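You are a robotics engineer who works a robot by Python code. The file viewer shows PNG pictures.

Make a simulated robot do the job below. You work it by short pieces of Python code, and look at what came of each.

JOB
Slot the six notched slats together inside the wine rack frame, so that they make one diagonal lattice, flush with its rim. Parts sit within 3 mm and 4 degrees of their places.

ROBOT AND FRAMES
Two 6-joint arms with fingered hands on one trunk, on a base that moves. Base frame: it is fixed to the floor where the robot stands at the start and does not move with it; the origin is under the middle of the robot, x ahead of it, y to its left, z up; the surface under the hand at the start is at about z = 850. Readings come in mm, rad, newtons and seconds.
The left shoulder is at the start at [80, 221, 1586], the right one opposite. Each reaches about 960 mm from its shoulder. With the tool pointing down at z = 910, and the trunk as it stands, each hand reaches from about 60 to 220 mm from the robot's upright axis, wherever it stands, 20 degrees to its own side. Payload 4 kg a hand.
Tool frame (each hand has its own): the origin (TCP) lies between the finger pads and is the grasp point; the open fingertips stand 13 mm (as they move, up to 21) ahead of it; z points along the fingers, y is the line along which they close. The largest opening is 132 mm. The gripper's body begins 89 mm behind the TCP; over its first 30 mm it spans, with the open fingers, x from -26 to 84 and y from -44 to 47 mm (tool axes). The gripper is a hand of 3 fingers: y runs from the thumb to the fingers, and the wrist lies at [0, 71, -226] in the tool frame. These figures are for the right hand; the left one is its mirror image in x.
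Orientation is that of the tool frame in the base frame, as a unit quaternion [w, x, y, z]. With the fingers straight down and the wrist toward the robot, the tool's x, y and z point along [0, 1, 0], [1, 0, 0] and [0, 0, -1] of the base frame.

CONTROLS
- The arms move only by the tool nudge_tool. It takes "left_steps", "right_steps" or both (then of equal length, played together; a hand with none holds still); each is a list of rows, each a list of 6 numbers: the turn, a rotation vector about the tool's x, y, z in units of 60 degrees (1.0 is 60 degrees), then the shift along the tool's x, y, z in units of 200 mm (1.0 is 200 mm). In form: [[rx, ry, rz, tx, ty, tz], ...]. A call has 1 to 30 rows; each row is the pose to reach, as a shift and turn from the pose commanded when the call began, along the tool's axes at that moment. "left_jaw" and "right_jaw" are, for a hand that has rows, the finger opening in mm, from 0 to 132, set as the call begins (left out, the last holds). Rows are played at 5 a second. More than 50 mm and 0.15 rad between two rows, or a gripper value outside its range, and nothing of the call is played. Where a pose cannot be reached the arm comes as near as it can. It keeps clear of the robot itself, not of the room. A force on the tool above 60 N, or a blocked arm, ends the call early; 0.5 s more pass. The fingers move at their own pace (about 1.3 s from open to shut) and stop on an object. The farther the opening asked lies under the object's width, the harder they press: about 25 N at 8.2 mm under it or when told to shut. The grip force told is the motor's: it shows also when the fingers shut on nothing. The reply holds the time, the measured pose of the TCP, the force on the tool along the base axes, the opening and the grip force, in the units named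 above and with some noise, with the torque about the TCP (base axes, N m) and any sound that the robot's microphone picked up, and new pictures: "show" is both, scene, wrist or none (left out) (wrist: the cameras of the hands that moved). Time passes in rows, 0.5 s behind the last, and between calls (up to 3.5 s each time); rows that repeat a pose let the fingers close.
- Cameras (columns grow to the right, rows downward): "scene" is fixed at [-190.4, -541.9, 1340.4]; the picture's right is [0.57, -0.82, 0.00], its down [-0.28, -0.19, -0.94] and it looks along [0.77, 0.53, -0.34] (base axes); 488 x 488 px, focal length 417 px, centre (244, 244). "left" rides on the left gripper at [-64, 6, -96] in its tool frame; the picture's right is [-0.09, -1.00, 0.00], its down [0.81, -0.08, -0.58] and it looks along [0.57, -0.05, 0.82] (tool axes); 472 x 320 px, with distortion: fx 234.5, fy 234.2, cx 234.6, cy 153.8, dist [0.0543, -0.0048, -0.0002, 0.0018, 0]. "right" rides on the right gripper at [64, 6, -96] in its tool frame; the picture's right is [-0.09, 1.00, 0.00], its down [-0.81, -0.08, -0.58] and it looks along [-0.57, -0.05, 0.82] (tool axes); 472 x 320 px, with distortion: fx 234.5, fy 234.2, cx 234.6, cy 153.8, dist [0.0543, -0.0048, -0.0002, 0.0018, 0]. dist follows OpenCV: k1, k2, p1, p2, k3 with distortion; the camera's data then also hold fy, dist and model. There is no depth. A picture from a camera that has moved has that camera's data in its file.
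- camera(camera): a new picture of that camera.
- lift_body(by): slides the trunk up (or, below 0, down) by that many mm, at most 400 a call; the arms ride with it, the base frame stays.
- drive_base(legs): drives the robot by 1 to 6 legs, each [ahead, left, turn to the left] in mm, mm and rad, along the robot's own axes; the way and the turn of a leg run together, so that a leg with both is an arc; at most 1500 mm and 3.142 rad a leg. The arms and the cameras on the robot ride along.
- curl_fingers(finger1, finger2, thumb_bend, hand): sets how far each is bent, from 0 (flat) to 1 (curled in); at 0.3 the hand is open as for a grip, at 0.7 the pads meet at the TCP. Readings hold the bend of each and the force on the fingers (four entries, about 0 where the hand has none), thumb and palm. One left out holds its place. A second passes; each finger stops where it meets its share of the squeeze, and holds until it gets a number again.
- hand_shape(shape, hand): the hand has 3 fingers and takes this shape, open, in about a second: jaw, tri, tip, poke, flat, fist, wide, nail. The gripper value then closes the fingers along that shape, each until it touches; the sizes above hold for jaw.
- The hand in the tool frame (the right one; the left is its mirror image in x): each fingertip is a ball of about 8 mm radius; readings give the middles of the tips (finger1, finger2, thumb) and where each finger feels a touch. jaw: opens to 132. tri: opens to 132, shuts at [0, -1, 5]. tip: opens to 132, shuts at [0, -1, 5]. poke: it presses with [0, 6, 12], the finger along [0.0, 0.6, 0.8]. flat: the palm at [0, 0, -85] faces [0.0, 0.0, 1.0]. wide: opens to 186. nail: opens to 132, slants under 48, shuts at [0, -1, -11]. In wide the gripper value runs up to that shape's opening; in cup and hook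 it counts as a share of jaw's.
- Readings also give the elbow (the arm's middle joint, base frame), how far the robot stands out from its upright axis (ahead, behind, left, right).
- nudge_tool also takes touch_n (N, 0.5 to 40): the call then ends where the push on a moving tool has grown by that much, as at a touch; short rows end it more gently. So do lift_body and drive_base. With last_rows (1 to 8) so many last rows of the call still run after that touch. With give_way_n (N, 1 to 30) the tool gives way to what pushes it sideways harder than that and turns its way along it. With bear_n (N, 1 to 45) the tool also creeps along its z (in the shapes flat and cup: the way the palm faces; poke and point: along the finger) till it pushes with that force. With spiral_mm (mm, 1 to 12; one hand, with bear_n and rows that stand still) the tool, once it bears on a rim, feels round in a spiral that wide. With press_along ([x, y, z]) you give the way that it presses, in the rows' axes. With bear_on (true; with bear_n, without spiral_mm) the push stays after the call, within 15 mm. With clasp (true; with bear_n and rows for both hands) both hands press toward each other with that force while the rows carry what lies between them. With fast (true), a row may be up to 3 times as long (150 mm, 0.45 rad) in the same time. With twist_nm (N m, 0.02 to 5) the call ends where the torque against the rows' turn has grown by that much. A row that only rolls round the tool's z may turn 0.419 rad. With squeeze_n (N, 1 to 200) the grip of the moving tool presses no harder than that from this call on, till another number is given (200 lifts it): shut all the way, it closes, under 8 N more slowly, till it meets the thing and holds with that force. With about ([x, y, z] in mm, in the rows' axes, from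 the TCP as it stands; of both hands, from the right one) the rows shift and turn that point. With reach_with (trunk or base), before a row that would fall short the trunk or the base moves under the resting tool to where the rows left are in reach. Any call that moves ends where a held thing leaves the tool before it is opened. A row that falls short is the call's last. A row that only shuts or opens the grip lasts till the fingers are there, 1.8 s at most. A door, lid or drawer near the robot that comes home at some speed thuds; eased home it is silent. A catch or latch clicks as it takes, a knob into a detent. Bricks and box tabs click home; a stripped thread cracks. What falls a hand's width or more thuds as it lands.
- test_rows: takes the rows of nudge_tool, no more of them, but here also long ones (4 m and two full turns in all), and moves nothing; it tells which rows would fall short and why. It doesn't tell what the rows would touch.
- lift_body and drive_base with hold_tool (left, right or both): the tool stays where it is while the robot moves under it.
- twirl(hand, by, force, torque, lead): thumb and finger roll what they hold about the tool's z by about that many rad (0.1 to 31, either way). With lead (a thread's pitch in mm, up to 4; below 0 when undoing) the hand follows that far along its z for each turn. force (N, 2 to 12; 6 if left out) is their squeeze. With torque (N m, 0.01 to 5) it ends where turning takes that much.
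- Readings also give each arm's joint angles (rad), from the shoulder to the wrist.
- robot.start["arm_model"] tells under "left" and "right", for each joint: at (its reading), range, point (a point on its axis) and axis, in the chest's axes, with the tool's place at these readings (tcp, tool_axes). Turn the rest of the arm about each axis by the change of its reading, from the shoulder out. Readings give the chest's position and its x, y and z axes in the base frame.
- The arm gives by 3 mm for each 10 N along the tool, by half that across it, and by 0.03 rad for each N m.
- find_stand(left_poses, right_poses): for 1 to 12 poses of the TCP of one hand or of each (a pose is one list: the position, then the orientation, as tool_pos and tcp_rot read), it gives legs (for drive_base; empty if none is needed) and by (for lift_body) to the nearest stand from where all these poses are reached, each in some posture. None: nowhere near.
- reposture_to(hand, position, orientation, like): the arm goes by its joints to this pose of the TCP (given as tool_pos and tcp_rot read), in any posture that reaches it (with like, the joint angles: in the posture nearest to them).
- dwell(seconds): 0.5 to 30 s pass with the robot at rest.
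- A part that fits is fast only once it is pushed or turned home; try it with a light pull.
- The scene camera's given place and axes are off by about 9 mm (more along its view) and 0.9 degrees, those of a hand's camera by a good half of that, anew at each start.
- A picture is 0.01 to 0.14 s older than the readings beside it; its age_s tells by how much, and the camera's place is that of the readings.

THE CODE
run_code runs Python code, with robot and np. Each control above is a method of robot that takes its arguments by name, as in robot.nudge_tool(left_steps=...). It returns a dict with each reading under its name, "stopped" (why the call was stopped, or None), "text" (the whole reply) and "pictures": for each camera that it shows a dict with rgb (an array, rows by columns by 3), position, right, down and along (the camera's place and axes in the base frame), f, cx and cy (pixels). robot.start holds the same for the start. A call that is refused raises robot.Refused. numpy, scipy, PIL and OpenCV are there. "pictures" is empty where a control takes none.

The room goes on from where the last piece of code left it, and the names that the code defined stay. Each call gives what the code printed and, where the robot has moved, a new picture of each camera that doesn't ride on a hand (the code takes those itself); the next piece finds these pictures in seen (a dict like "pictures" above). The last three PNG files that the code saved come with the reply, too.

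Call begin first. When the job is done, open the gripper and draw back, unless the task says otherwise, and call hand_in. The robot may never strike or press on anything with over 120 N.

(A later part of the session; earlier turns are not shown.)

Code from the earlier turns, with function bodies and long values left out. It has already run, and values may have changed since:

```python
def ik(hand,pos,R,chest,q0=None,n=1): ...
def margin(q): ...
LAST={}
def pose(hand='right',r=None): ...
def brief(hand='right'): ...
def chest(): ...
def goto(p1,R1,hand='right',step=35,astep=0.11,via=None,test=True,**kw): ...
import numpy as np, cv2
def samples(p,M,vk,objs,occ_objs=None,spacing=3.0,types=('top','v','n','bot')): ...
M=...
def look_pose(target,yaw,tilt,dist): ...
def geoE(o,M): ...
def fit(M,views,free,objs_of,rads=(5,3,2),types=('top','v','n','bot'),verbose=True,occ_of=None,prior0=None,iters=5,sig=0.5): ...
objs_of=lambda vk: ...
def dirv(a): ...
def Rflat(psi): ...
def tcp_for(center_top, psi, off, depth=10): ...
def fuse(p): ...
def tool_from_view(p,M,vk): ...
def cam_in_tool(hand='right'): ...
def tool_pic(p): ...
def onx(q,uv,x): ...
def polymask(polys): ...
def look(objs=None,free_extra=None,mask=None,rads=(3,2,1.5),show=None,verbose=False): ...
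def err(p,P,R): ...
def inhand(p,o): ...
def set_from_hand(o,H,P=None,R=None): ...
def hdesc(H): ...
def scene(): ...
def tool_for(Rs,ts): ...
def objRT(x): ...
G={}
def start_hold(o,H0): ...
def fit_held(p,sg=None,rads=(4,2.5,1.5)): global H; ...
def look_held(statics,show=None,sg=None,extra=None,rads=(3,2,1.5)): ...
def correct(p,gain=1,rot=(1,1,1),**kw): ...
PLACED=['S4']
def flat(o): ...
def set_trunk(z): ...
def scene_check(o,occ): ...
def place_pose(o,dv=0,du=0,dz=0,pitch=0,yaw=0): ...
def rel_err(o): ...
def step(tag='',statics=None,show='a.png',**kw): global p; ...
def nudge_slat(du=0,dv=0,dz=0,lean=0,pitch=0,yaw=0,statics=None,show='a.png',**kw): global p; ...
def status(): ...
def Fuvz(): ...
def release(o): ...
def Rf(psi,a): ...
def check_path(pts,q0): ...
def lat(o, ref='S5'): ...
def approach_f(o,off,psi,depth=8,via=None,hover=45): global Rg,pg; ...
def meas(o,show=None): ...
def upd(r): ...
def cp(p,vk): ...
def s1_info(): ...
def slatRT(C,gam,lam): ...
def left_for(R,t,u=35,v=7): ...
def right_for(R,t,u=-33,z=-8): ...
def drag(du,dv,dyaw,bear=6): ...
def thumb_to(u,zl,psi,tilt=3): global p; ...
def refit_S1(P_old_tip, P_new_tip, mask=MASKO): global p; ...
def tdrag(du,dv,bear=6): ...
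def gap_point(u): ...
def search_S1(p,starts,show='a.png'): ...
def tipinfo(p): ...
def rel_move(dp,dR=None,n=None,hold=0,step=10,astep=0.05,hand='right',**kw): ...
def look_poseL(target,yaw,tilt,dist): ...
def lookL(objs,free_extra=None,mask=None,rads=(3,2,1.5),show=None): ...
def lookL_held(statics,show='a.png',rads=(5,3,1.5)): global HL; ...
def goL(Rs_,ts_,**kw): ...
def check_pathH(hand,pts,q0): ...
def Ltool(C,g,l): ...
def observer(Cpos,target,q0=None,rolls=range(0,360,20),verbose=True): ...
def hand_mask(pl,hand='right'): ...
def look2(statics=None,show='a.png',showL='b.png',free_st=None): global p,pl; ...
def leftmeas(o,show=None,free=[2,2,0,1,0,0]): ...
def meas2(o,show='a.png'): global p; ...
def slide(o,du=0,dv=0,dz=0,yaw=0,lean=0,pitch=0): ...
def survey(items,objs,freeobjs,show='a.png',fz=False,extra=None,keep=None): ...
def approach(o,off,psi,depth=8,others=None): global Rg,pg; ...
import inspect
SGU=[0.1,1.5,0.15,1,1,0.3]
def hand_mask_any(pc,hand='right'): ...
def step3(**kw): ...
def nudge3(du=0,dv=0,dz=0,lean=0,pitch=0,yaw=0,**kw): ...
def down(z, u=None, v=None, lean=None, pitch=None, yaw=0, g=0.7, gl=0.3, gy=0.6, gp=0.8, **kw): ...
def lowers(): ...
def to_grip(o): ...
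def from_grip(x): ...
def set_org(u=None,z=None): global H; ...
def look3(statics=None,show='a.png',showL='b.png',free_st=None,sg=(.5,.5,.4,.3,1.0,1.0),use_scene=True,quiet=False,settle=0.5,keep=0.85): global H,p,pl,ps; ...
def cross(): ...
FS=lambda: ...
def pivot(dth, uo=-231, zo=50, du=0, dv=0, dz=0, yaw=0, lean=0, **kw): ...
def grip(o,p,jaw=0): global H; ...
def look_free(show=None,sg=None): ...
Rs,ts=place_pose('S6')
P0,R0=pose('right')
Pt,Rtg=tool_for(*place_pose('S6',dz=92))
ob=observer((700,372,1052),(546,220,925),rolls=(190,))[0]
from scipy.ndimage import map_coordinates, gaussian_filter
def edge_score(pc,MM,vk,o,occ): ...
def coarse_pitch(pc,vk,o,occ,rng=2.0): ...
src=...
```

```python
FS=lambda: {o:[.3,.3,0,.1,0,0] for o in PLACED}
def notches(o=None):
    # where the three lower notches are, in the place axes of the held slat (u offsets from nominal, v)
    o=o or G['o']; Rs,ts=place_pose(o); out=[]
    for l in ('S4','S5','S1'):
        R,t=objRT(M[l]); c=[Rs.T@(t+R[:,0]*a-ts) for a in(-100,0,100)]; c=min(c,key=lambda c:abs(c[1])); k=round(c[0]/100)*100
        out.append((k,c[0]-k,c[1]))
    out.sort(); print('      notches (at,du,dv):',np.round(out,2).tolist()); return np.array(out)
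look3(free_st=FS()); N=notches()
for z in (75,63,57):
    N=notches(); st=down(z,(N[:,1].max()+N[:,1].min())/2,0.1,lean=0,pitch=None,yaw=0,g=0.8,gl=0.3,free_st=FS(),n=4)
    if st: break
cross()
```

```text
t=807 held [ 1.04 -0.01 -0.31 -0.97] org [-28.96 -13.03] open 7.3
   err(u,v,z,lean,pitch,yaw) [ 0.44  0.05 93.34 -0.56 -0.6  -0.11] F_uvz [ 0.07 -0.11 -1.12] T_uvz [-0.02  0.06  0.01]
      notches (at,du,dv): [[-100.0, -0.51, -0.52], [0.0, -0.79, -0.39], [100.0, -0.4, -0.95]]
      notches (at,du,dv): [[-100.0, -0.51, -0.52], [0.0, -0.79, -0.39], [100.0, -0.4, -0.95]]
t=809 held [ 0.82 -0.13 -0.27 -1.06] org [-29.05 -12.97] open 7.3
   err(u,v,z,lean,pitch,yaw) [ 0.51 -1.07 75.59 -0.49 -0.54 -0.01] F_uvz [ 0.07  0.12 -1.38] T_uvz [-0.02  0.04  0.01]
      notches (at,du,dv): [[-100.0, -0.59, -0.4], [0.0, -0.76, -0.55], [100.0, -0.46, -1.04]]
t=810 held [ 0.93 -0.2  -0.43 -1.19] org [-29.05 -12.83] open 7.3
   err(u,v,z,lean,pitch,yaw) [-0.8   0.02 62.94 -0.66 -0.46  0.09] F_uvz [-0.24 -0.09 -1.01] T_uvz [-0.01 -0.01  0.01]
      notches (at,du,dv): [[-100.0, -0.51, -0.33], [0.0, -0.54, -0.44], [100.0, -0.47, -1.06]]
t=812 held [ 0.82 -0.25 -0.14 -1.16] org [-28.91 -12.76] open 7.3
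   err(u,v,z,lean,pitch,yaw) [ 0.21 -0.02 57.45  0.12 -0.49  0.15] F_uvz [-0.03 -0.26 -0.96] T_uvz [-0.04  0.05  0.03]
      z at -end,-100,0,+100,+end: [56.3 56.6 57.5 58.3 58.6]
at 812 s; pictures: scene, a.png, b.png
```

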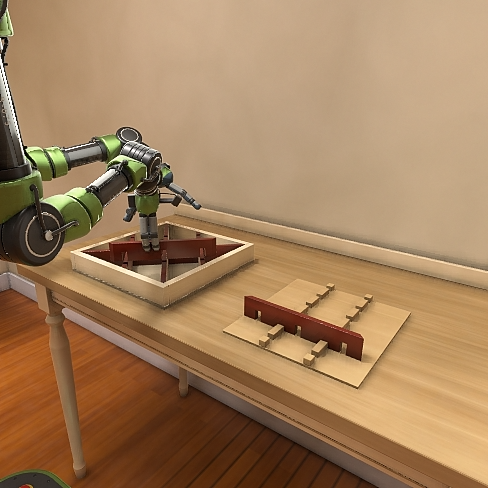

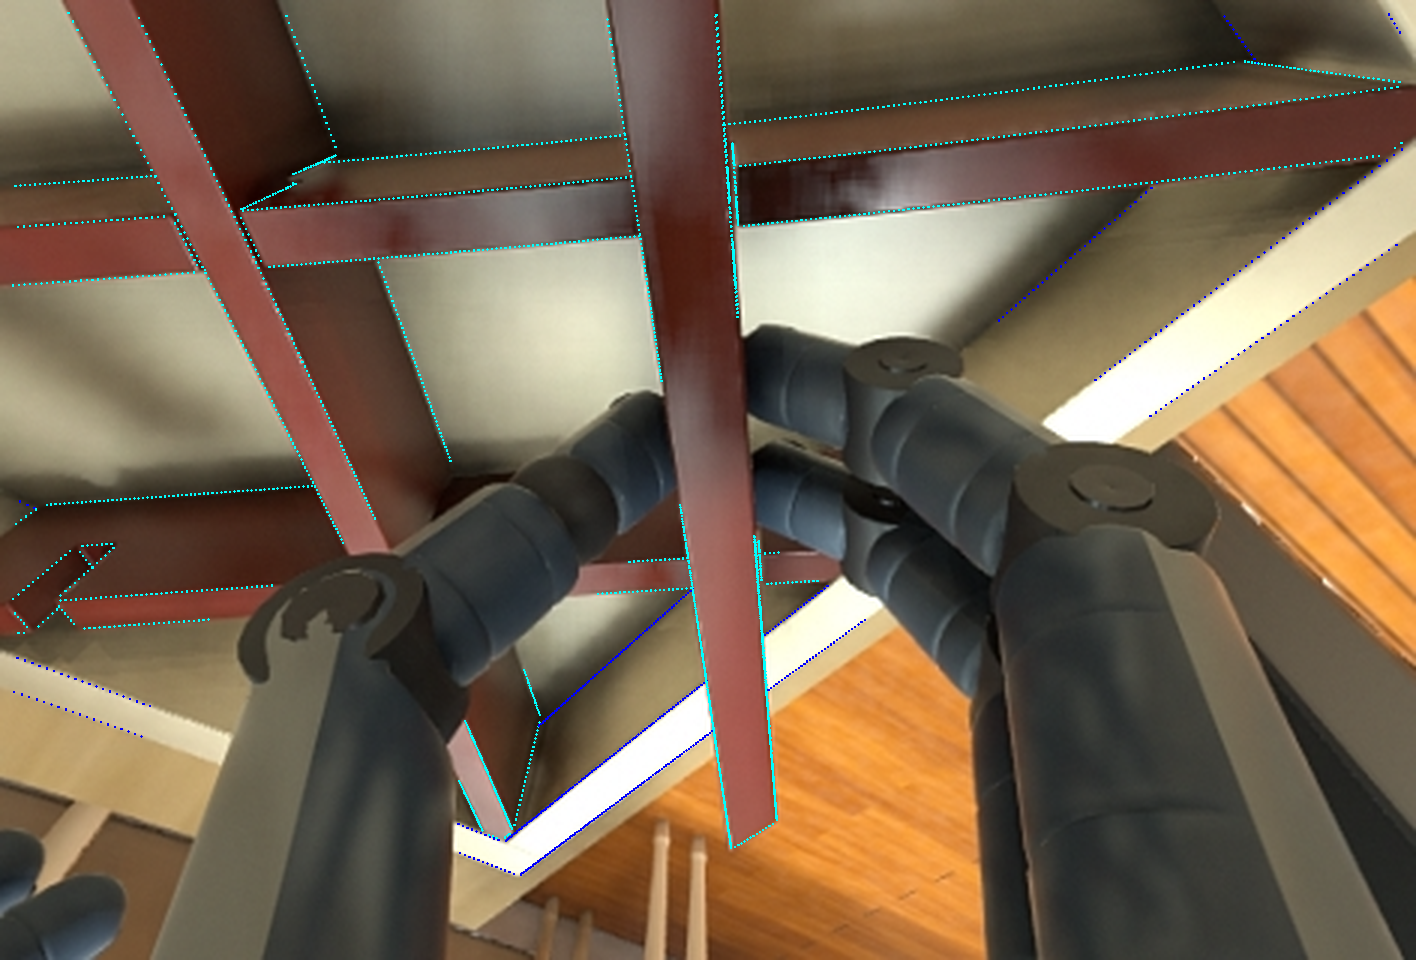

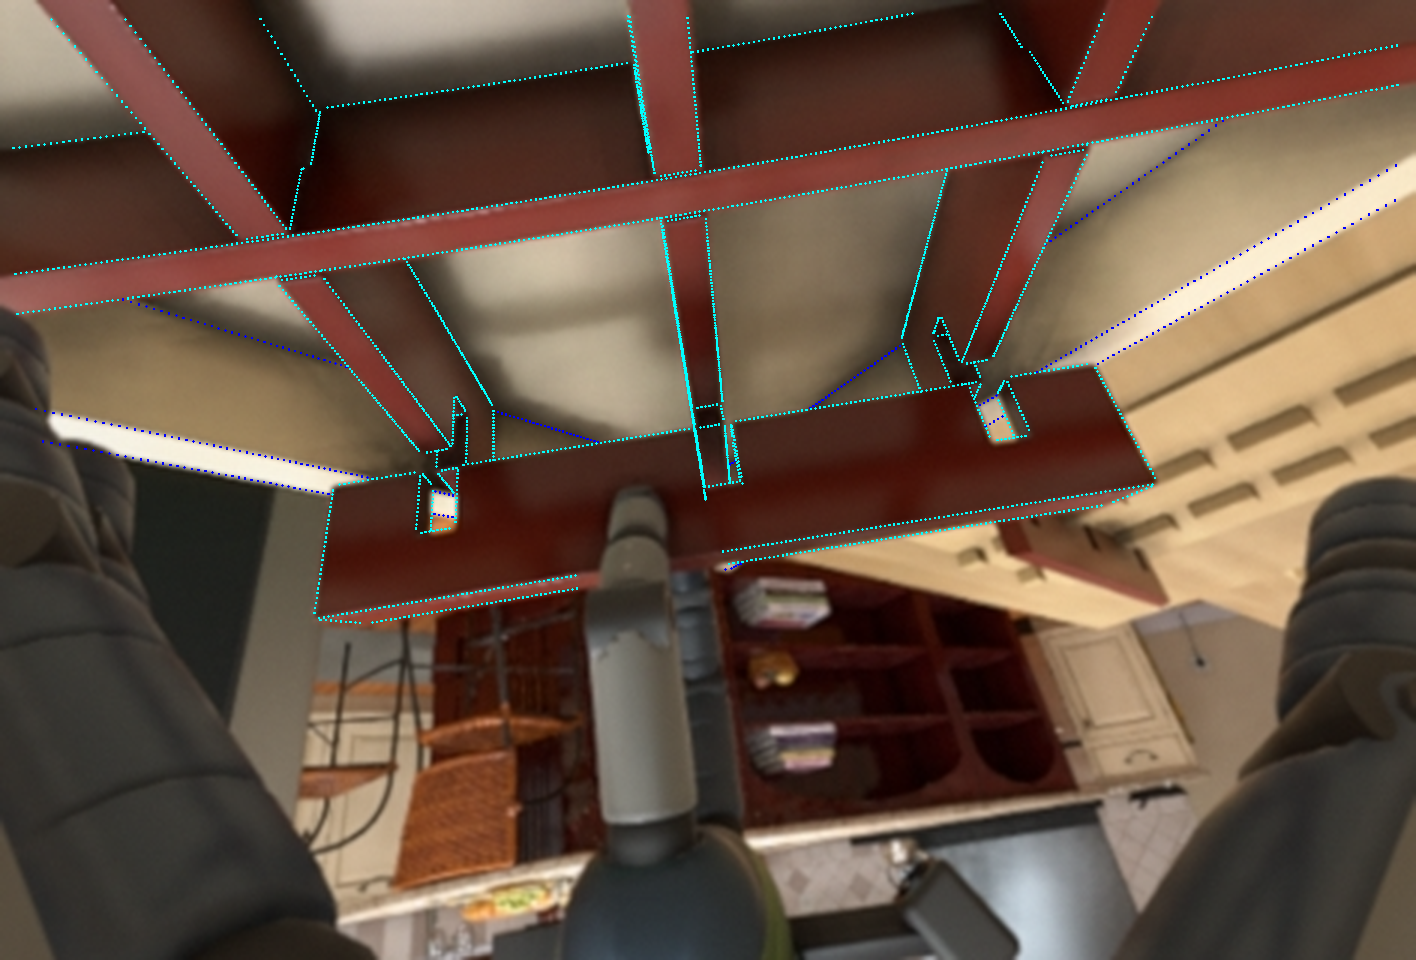

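```python
for z in (54.5,52.5,49.5,46):
    h0=G['x'][5]; e=rel_err('S6')
    st=down(z,-0.5,0.5,pitch=None,yaw=None,g=0.55,free_st=FS(),n=3); cross()
    if st or np.abs(Fuvz()[:2]).max()>1.3 or Fuvz()[2]>-0.3 or abs(G['x'][5]-h0)>0.4: print('check'); break
notches();
```

```text
t=814 held [ 1.03 -0.09 -0.31 -1.16] org [-29.12 -12.84] open 7.3
   err(u,v,z,lean,pitch,yaw) [-0.31  0.26 54.18 -0.08 -0.45 -0.03] F_uvz [-0.19  0.41 -1.03] T_uvz [-0.02  0.03  0.  ]
      z at -end,-100,0,+100,+end: [53.1 53.4 54.2 55.  55.3]
t=815 held [ 0.95 -0.17 -0.47 -1.05] org [-28.98 -12.89] open 7.3
   err(u,v,z,lean,pitch,yaw) [-0.98  0.85 52.66 -0.24 -0.55  0.06] F_uvz [ 0.23 -0.02 -0.37] T_uvz [-0.    0.03  0.02]
      z at -end,-100,0,+100,+end: [51.3 51.7 52.7 53.6 54. ]
t=816 held [ 0.82 -0.26 -0.13 -1.04] org [-28.87 -12.69] open 7.3
   err(u,v,z,lean,pitch,yaw) [-0.71  0.69 49.38  0.09 -0.57  0.15] F_uvz [-0.01  0.02 -1.2 ] T_uvz [-0.04  0.02  0.04]
      z at -end,-100,0,+100,+end: [48.  48.4 49.4 50.4 50.8]
t=818 held [ 0.91 -0.2  -0.45 -1.01] org [-29.01 -12.76] open 7.3
   err(u,v,z,lean,pitch,yaw) [-0.51  0.64 45.86 -0.21 -0.58  0.09] F_uvz [ 0.08 -0.22 -0.89] T_uvz [-0.01  0.01  0.02]
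      z at -end,-100,0,+100,+end: [44.5 44.8 45.9 46.9 47.3]
      notches (at,du,dv): [[-100.0, -0.74, -0.27], [0.0, -0.72, -0.25], [100.0, -0.56, -1.05]]
at 818 s; pictures: scene, a.png, b.png
```

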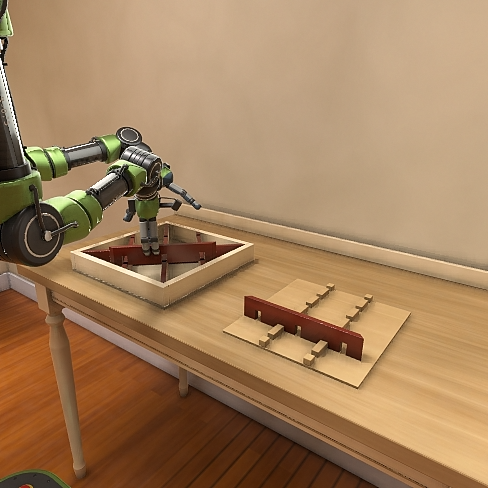

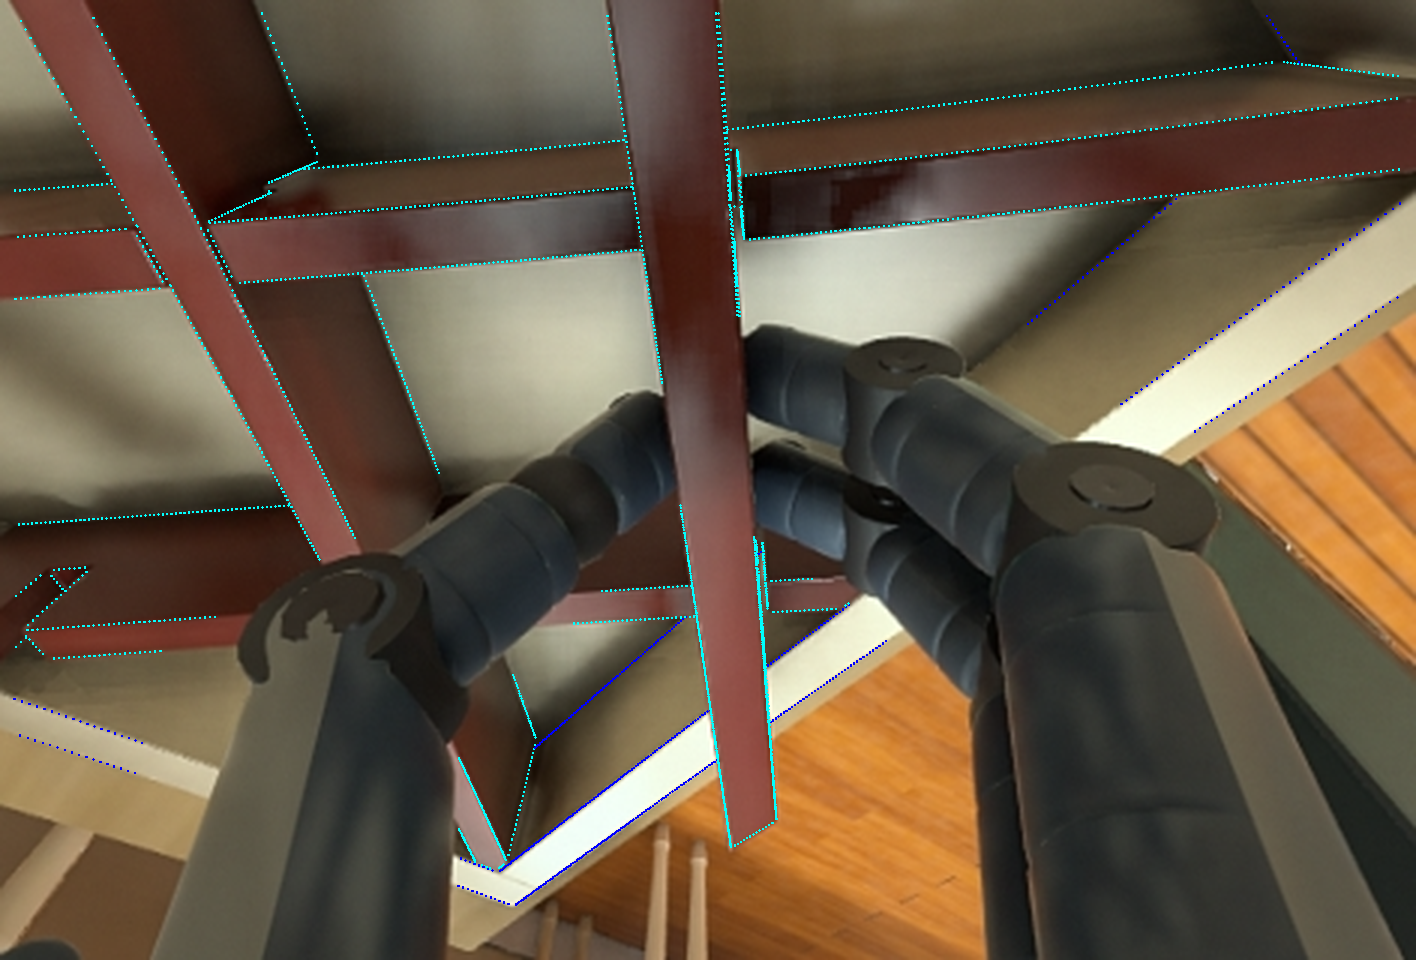

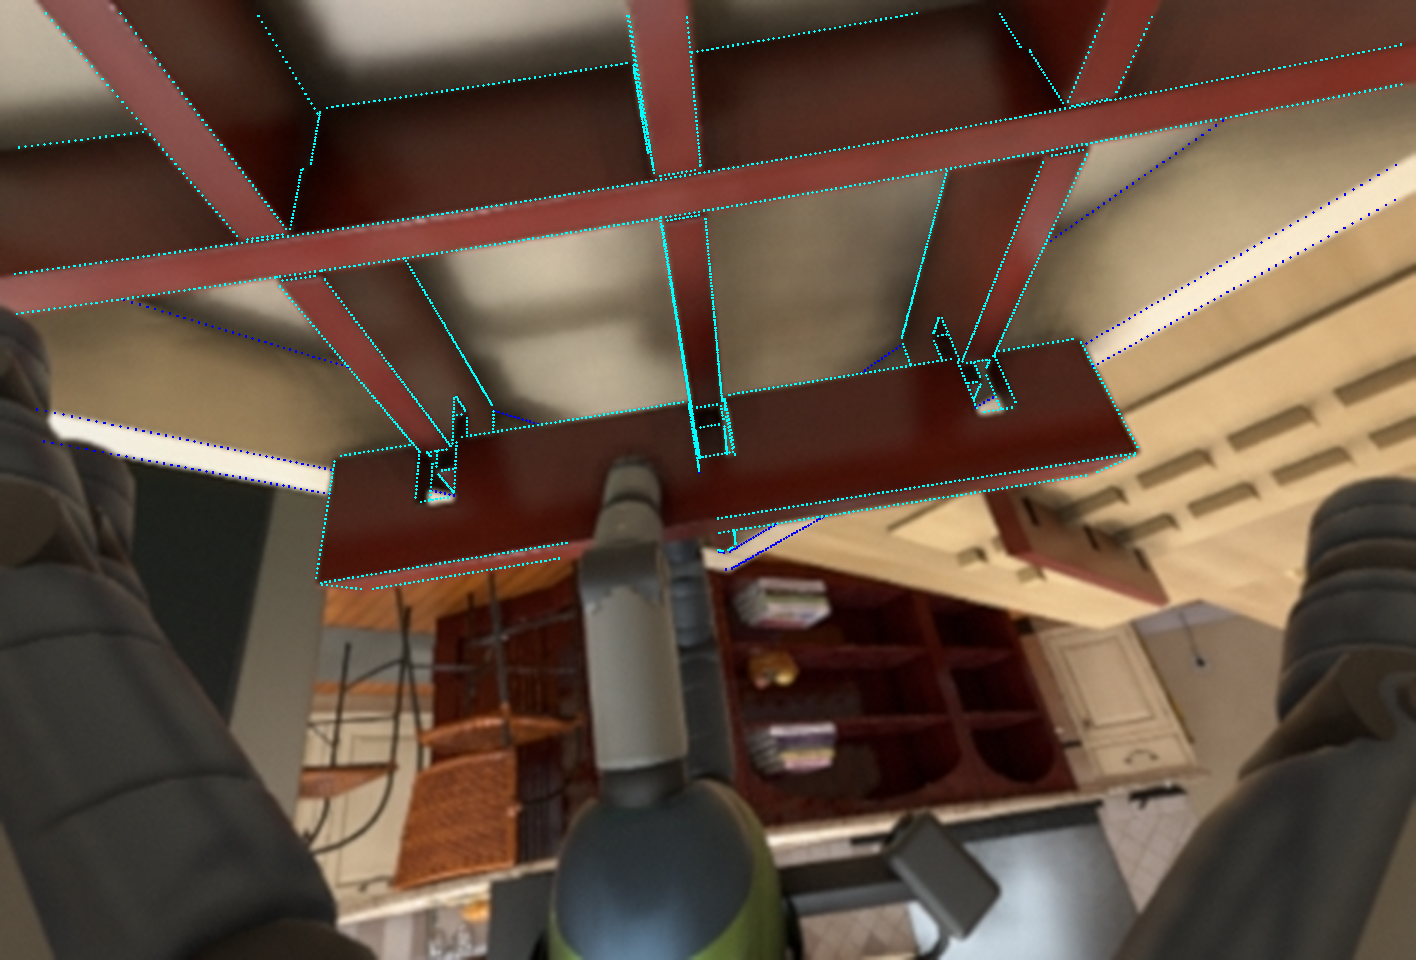

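```python
for z in (41,36,31,28):
    h0=G['x'][5]; F=Fuvz()
    st=down(z,-0.6+0.3*F[0],0.6,pitch=None,yaw=None,g=0.4,free_st=FS(),n=4); cross()
    if st or np.abs(Fuvz()[:2]).max()>1.5 or Fuvz()[2]>0 or abs(G['x'][5]-h0)>0.5: print('check'); break
notches();
```

```text
t=820 held [ 0.92 -0.18 -0.43 -1.06] org [-29.03 -12.78] open 7.3
   err(u,v,z,lean,pitch,yaw) [-0.5   0.64 41.31 -0.24 -0.53  0.09] F_uvz [ 0.03 -0.14 -0.63] T_uvz [-0.01  0.01  0.03]
      z at -end,-100,0,+100,+end: [40.  40.4 41.3 42.2 42.6]
t=821 held [ 0.98 -0.16 -0.48 -1.11] org [-29.34 -13.07] open 7.3
   err(u,v,z,lean,pitch,yaw) [-0.36  0.51 35.64 -0.25 -0.5   0.03] F_uvz [-0.12 -0.13 -1.04] T_uvz [-0.    0.01 -0.01]
      z at -end,-100,0,+100,+end: [34.4 34.8 35.6 36.5 36.9]
t=823 held [ 0.88 -0.22 -0.11 -1.09] org [-29.16 -13.02] open 7.3
   err(u,v,z,lean,pitch,yaw) [-1.    1.45 30.85  0.17 -0.56  0.07] F_uvz [ 0.03  0.   -1.01] T_uvz [-0.    0.07  0.01]
      z at -end,-100,0,+100,+end: [29.5 29.9 30.9 31.8 32.2]
t=825 held [ 1.   -0.2  -0.5  -1.05] org [-29.23 -13.1 ] open 7.3
   err(u,v,z,lean,pitch,yaw) [-0.79  0.22 27.73 -0.24 -0.55  0.06] F_uvz [-0.29 -0.18 -1.22] T_uvz [-0.05  0.03  0.02]
      z at -end,-100,0,+100,+end: [26.4 26.8 27.7 28.7 29.1]
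      notches (at,du,dv): [[-100.0, -0.62, -0.44], [0.0, -0.79, 0.18], [100.0, -0.22, -1.0]]
at 825 s; pictures: scene, a.png, b.png
```

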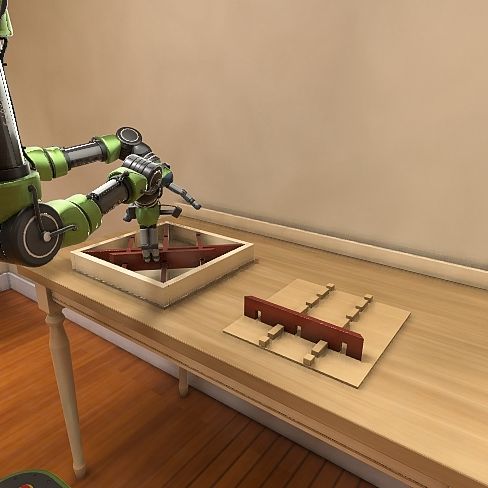

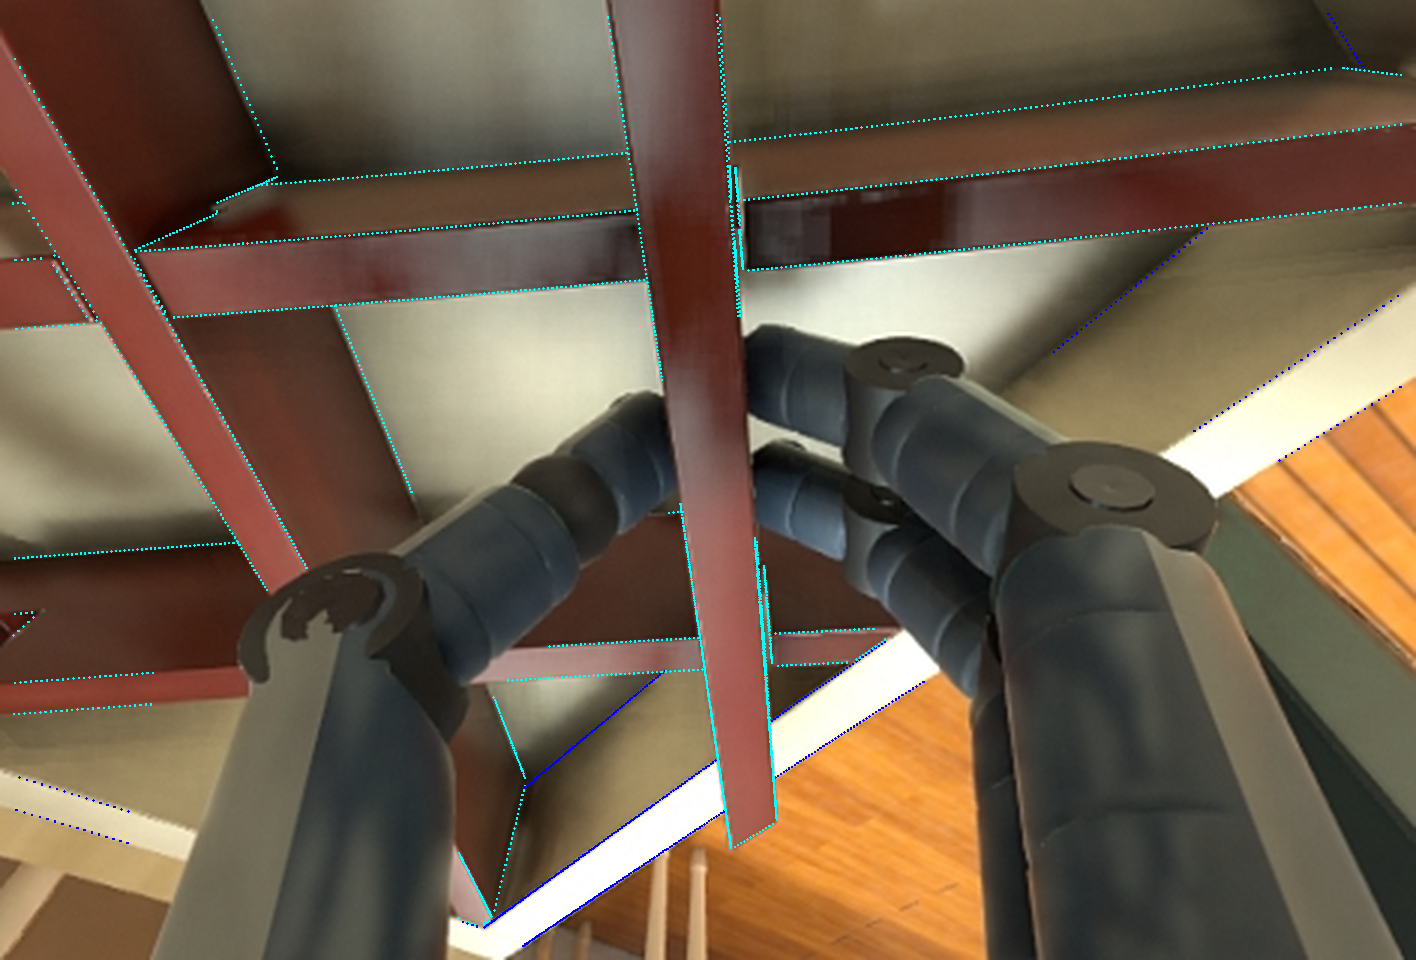

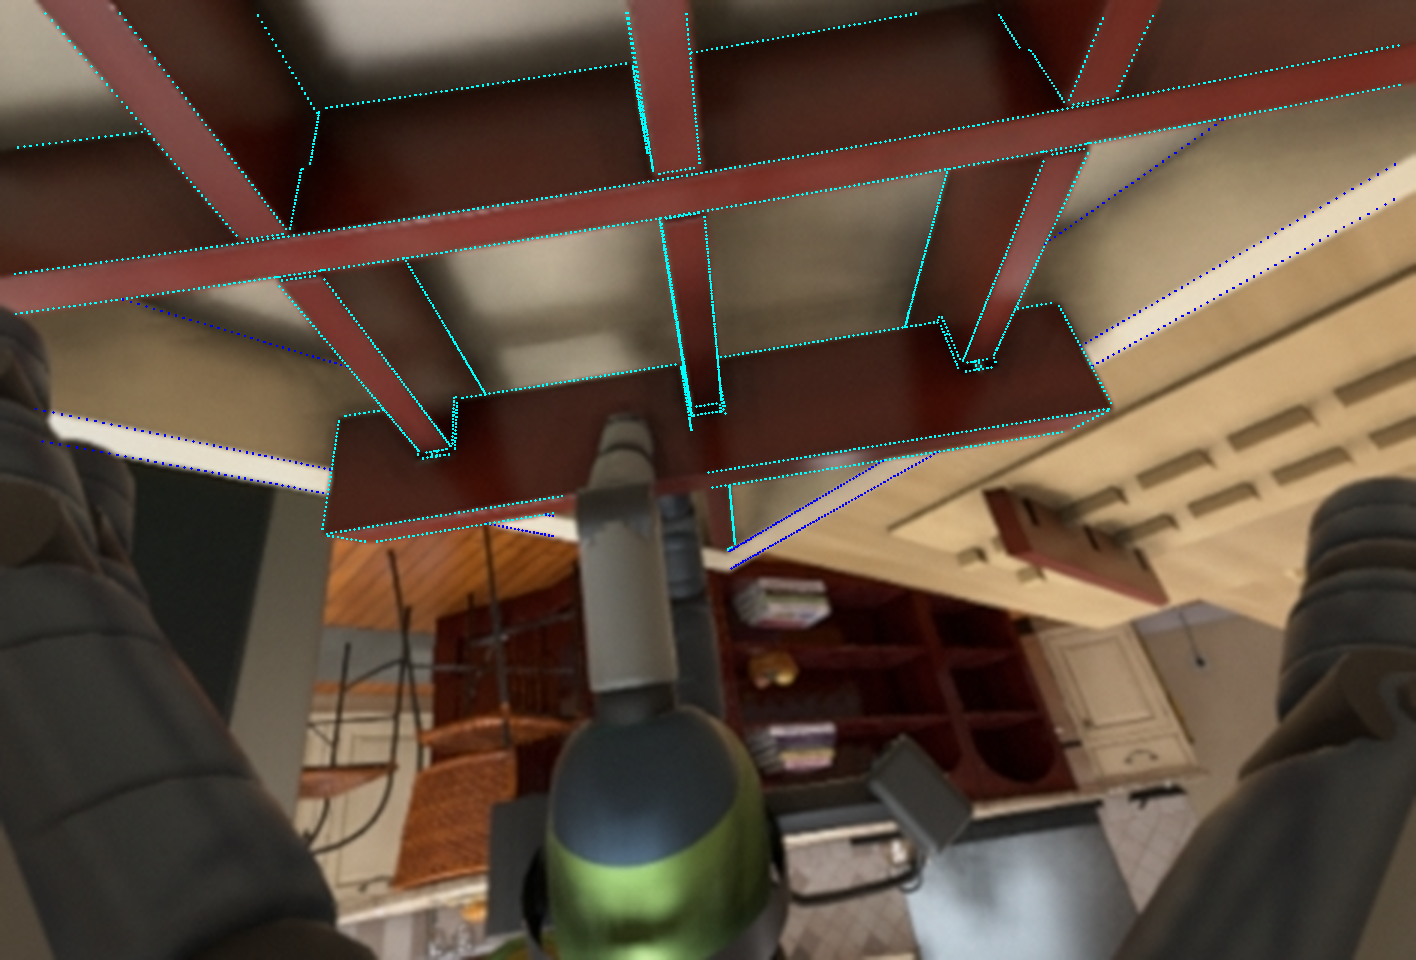

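```python
st=down(27.2,-0.6,-0.55,pitch=None,yaw=None,g=0.8,free_st=FS(),n=3); cross()
for z in (24.5,22):
    h0=G['x'][5]; F=Fuvz()
    st=down(z,-0.6+0.3*F[0],-0.55,pitch=None,yaw=None,g=0.4,free_st=FS(),n=3); cross()
    if st or np.abs(Fuvz()[:2]).max()>1.5 or Fuvz()[2]>0 or abs(G['x'][5]-h0)>0.5: print('check'); break
notches();
```

```text
t=826 held [ 0.84 -0.21 -0.01 -1.08] org [-29.15 -13.01] open 7.3
   err(u,v,z,lean,pitch,yaw) [-0.73  0.72 27.77  0.27 -0.54  0.07] F_uvz [ 0.29 -0.2  -0.69] T_uvz [0.03 0.03 0.01]
      z at -end,-100,0,+100,+end: [26.5 26.8 27.8 28.7 29.1]
t=828 held [ 0.99 -0.18 -0.57 -1.1 ] org [-29.29 -13.09] open 7.3
   err(u,v,z,lean,pitch,yaw) [-0.06 -1.17 24.35 -0.34 -0.52  0.05] F_uvz [ 0.19  0.22 -1.03] T_uvz [-0.    0.03 -0.02]
      z at -end,-100,0,+100,+end: [23.1 23.5 24.4 25.3 25.6]
t=829 held [ 0.86 -0.18 -0.19 -1.12] org [-29.25 -13.02] open 7.3
   err(u,v,z,lean,pitch,yaw) [-0.45 -0.27 22.3   0.07 -0.52  0.05] F_uvz [-0.09  0.57 -0.6 ] T_uvz [-0.01 -0.    0.02]
      z at -end,-100,0,+100,+end: [21.1 21.4 22.3 23.2 23.5]
      notches (at,du,dv): [[-100.0, -0.67, -0.45], [0.0, -0.77, -0.02], [100.0, -0.1, -0.96]]
at 829 s; pictures: scene, a.png, b.png
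```

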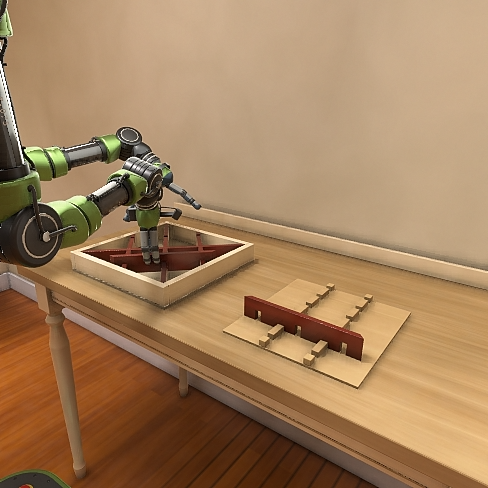

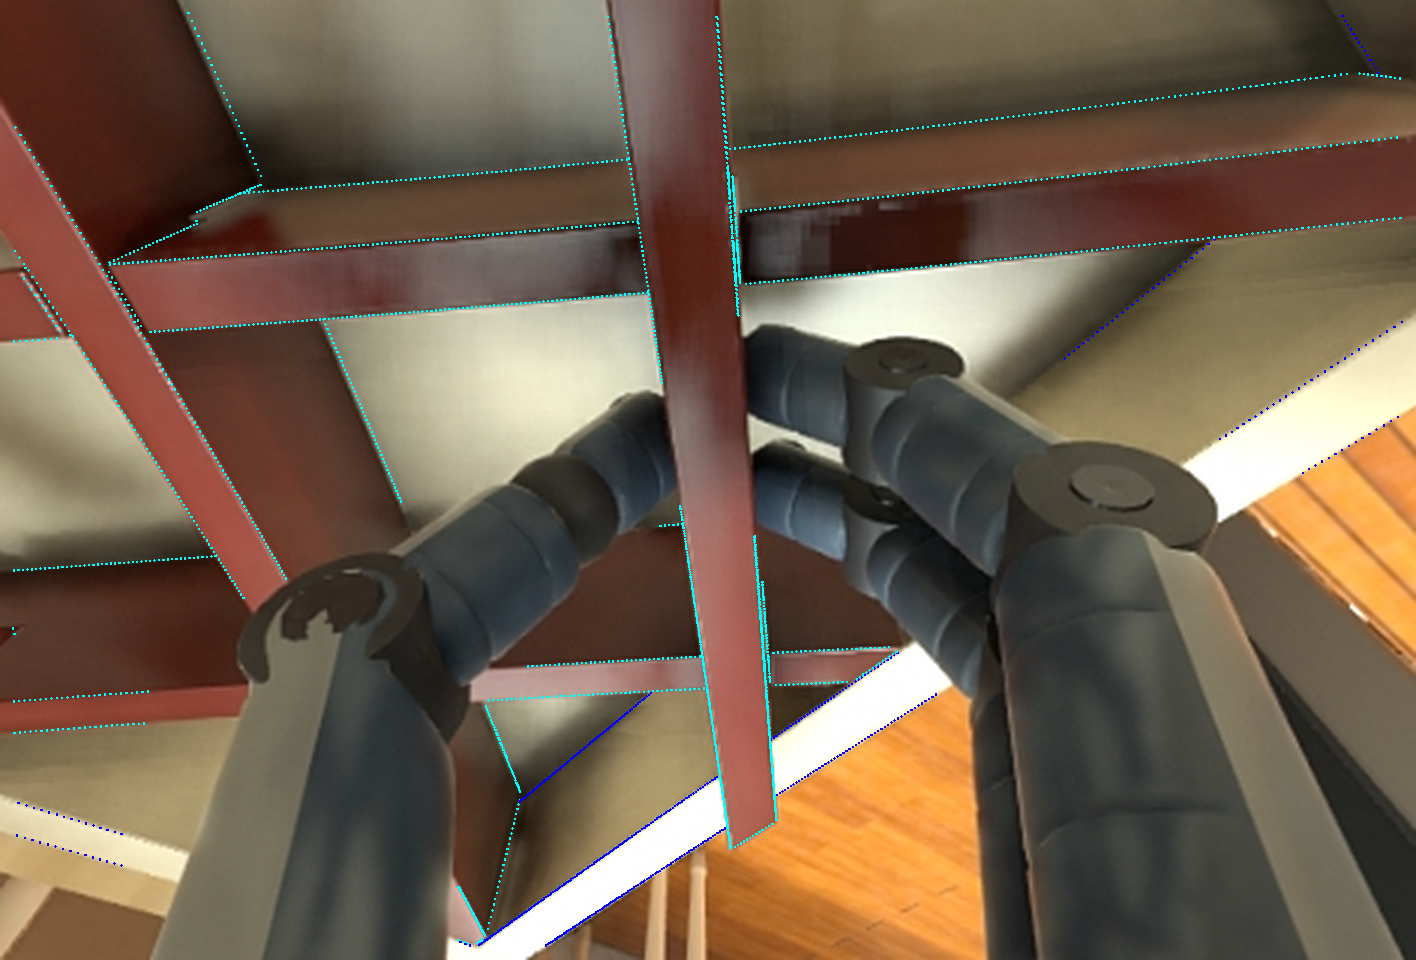

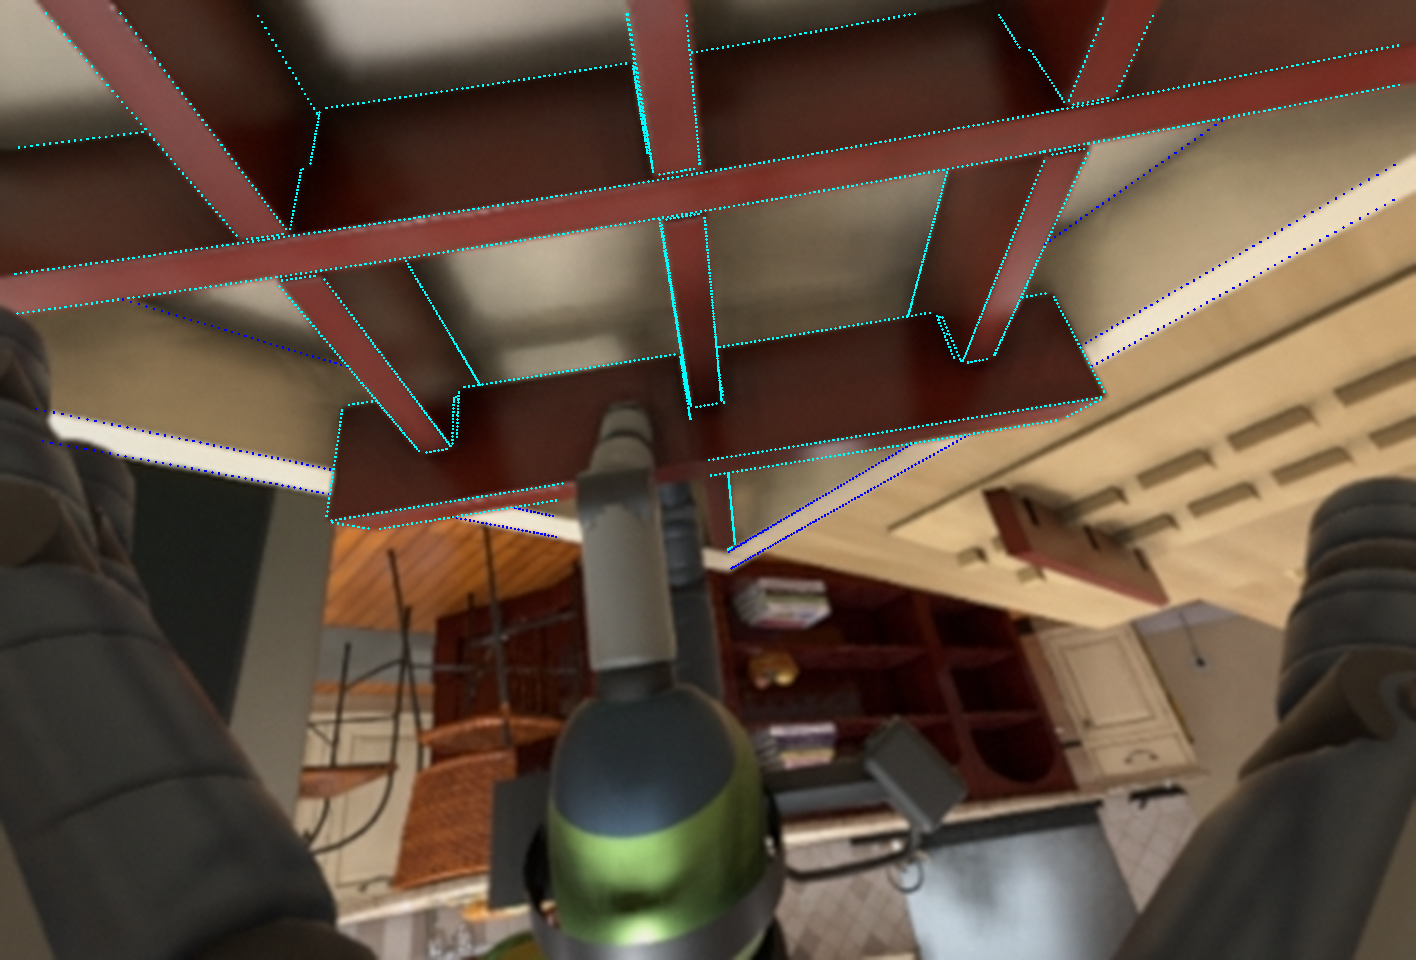

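```python
for z in (18,13.5,9,5,2,0,-1.5,-1.5):
    h0=G['x'][5]; F=Fuvz(); e=rel_err('S6')
    st=nudge3(dz=z-e[2],du=0.25*F[0],dv=0.25*F[1],n=4,touch_n=4,free_st=FS()); cross()
    if st or np.abs(Fuvz()[:2]).max()>2.5 or Fuvz()[2]>1.0 or abs(G['x'][5]-h0)>0.8: print('check'); break
notches();
```

```text
t=831 held [ 0.95 -0.15 -0.45 -1.35] org [-29.36 -13.16] open 7.3
   err(u,v,z,lean,pitch,yaw) [-0.11 -0.95 18.09 -0.22 -0.24  0.04] F_uvz [-0.17 -0.12 -1.14] T_uvz [ 0.01  0.03 -0.02]
      z at -end,-100,0,+100,+end: [17.5 17.7 18.1 18.5 18.7]
t=832 held [ 0.82 -0.19 -0.1  -1.12] org [-29.36 -12.87] open 7.3
   err(u,v,z,lean,pitch,yaw) [-0.52 -0.66 12.63  0.15 -0.51  0.08] F_uvz [ 0.27  0.09 -0.68] T_uvz [0.01 0.   0.05]
      z at -end,-100,0,+100,+end: [11.4 11.7 12.6 13.5 13.9]
t=834 held [ 0.83 -0.21 -0.22 -1.15] org [-29.37 -12.97] open 7.3
   err(u,v,z,lean,pitch,yaw) [-0.38 -0.5   9.17  0.03 -0.49  0.1 ] F_uvz [-0.18 -0.05 -0.99] T_uvz [ 0.04  0.01 -0.02]
      z at -end,-100,0,+100,+end: [ 8.   8.3  9.2 10.  10.3]
t=836 held [ 0.76 -0.17 -0.02 -1.12] org [-29.52 -12.98] open 7.3
   err(u,v,z,lean,pitch,yaw) [-0.61  0.02  5.48  0.24 -0.52  0.04] F_uvz [ 0.06 -0.55 -0.82] T_uvz [-0.05  0.01  0.01]
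      z at -end,-100,0,+100,+end: [4.2 4.6 5.5 6.4 6.7]
t=838 held [ 0.78 -0.13 -0.21 -1.35] org [-29.63 -13.08] open 7.3
   err(u,v,z,lean,pitch,yaw) [ 0.02 -0.89  1.15  0.02 -0.26  0.  ] F_uvz [-0.23  0.05 -0.74] T_uvz [-0.02  0.03  0.02]
      z at -end,-100,0,+100,+end: [0.5 0.7 1.2 1.6 1.8]
t=839 held [ 0.79 -0.14 -0.2  -1.32] org [-29.68 -13.15] open 7.3
   err(u,v,z,lean,pitch,yaw) [ 0.01 -0.9   1.22  0.05 -0.31  0.03] F_uvz [ 0.01  0.11 -0.66] T_uvz [0.01 0.06 0.01]
      z at -end,-100,0,+100,+end: [0.5 0.7 1.2 1.8 2. ]
STOP: stopped in row 4 (right hand): the force on the tool changed by as much as was asked; the commanded pose now lies on the row's line, as far along as the tool got
t=841 held [ 0.93 -0.12 -0.47 -1.55] org [-29.73 -13.38] open 7.3
   err(u,v,z,lean,pitch,yaw) [-0.77 -0.77  0.28 -0.25 -0.06 -0.01] F_uvz [ 0.49  0.01 -0.55] T_uvz [-0.01  0.02  0.  ]
      z at -end,-100,0,+100,+end: [0.1 0.2 0.3 0.4 0.4]
check
      notches (at,du,dv): [[-100.0, -0.62, -0.62], [0.0, -0.83, -0.29], [100.0, -0.18, -1.22]]
at 841 s; pictures: scene, a.png, b.png
```

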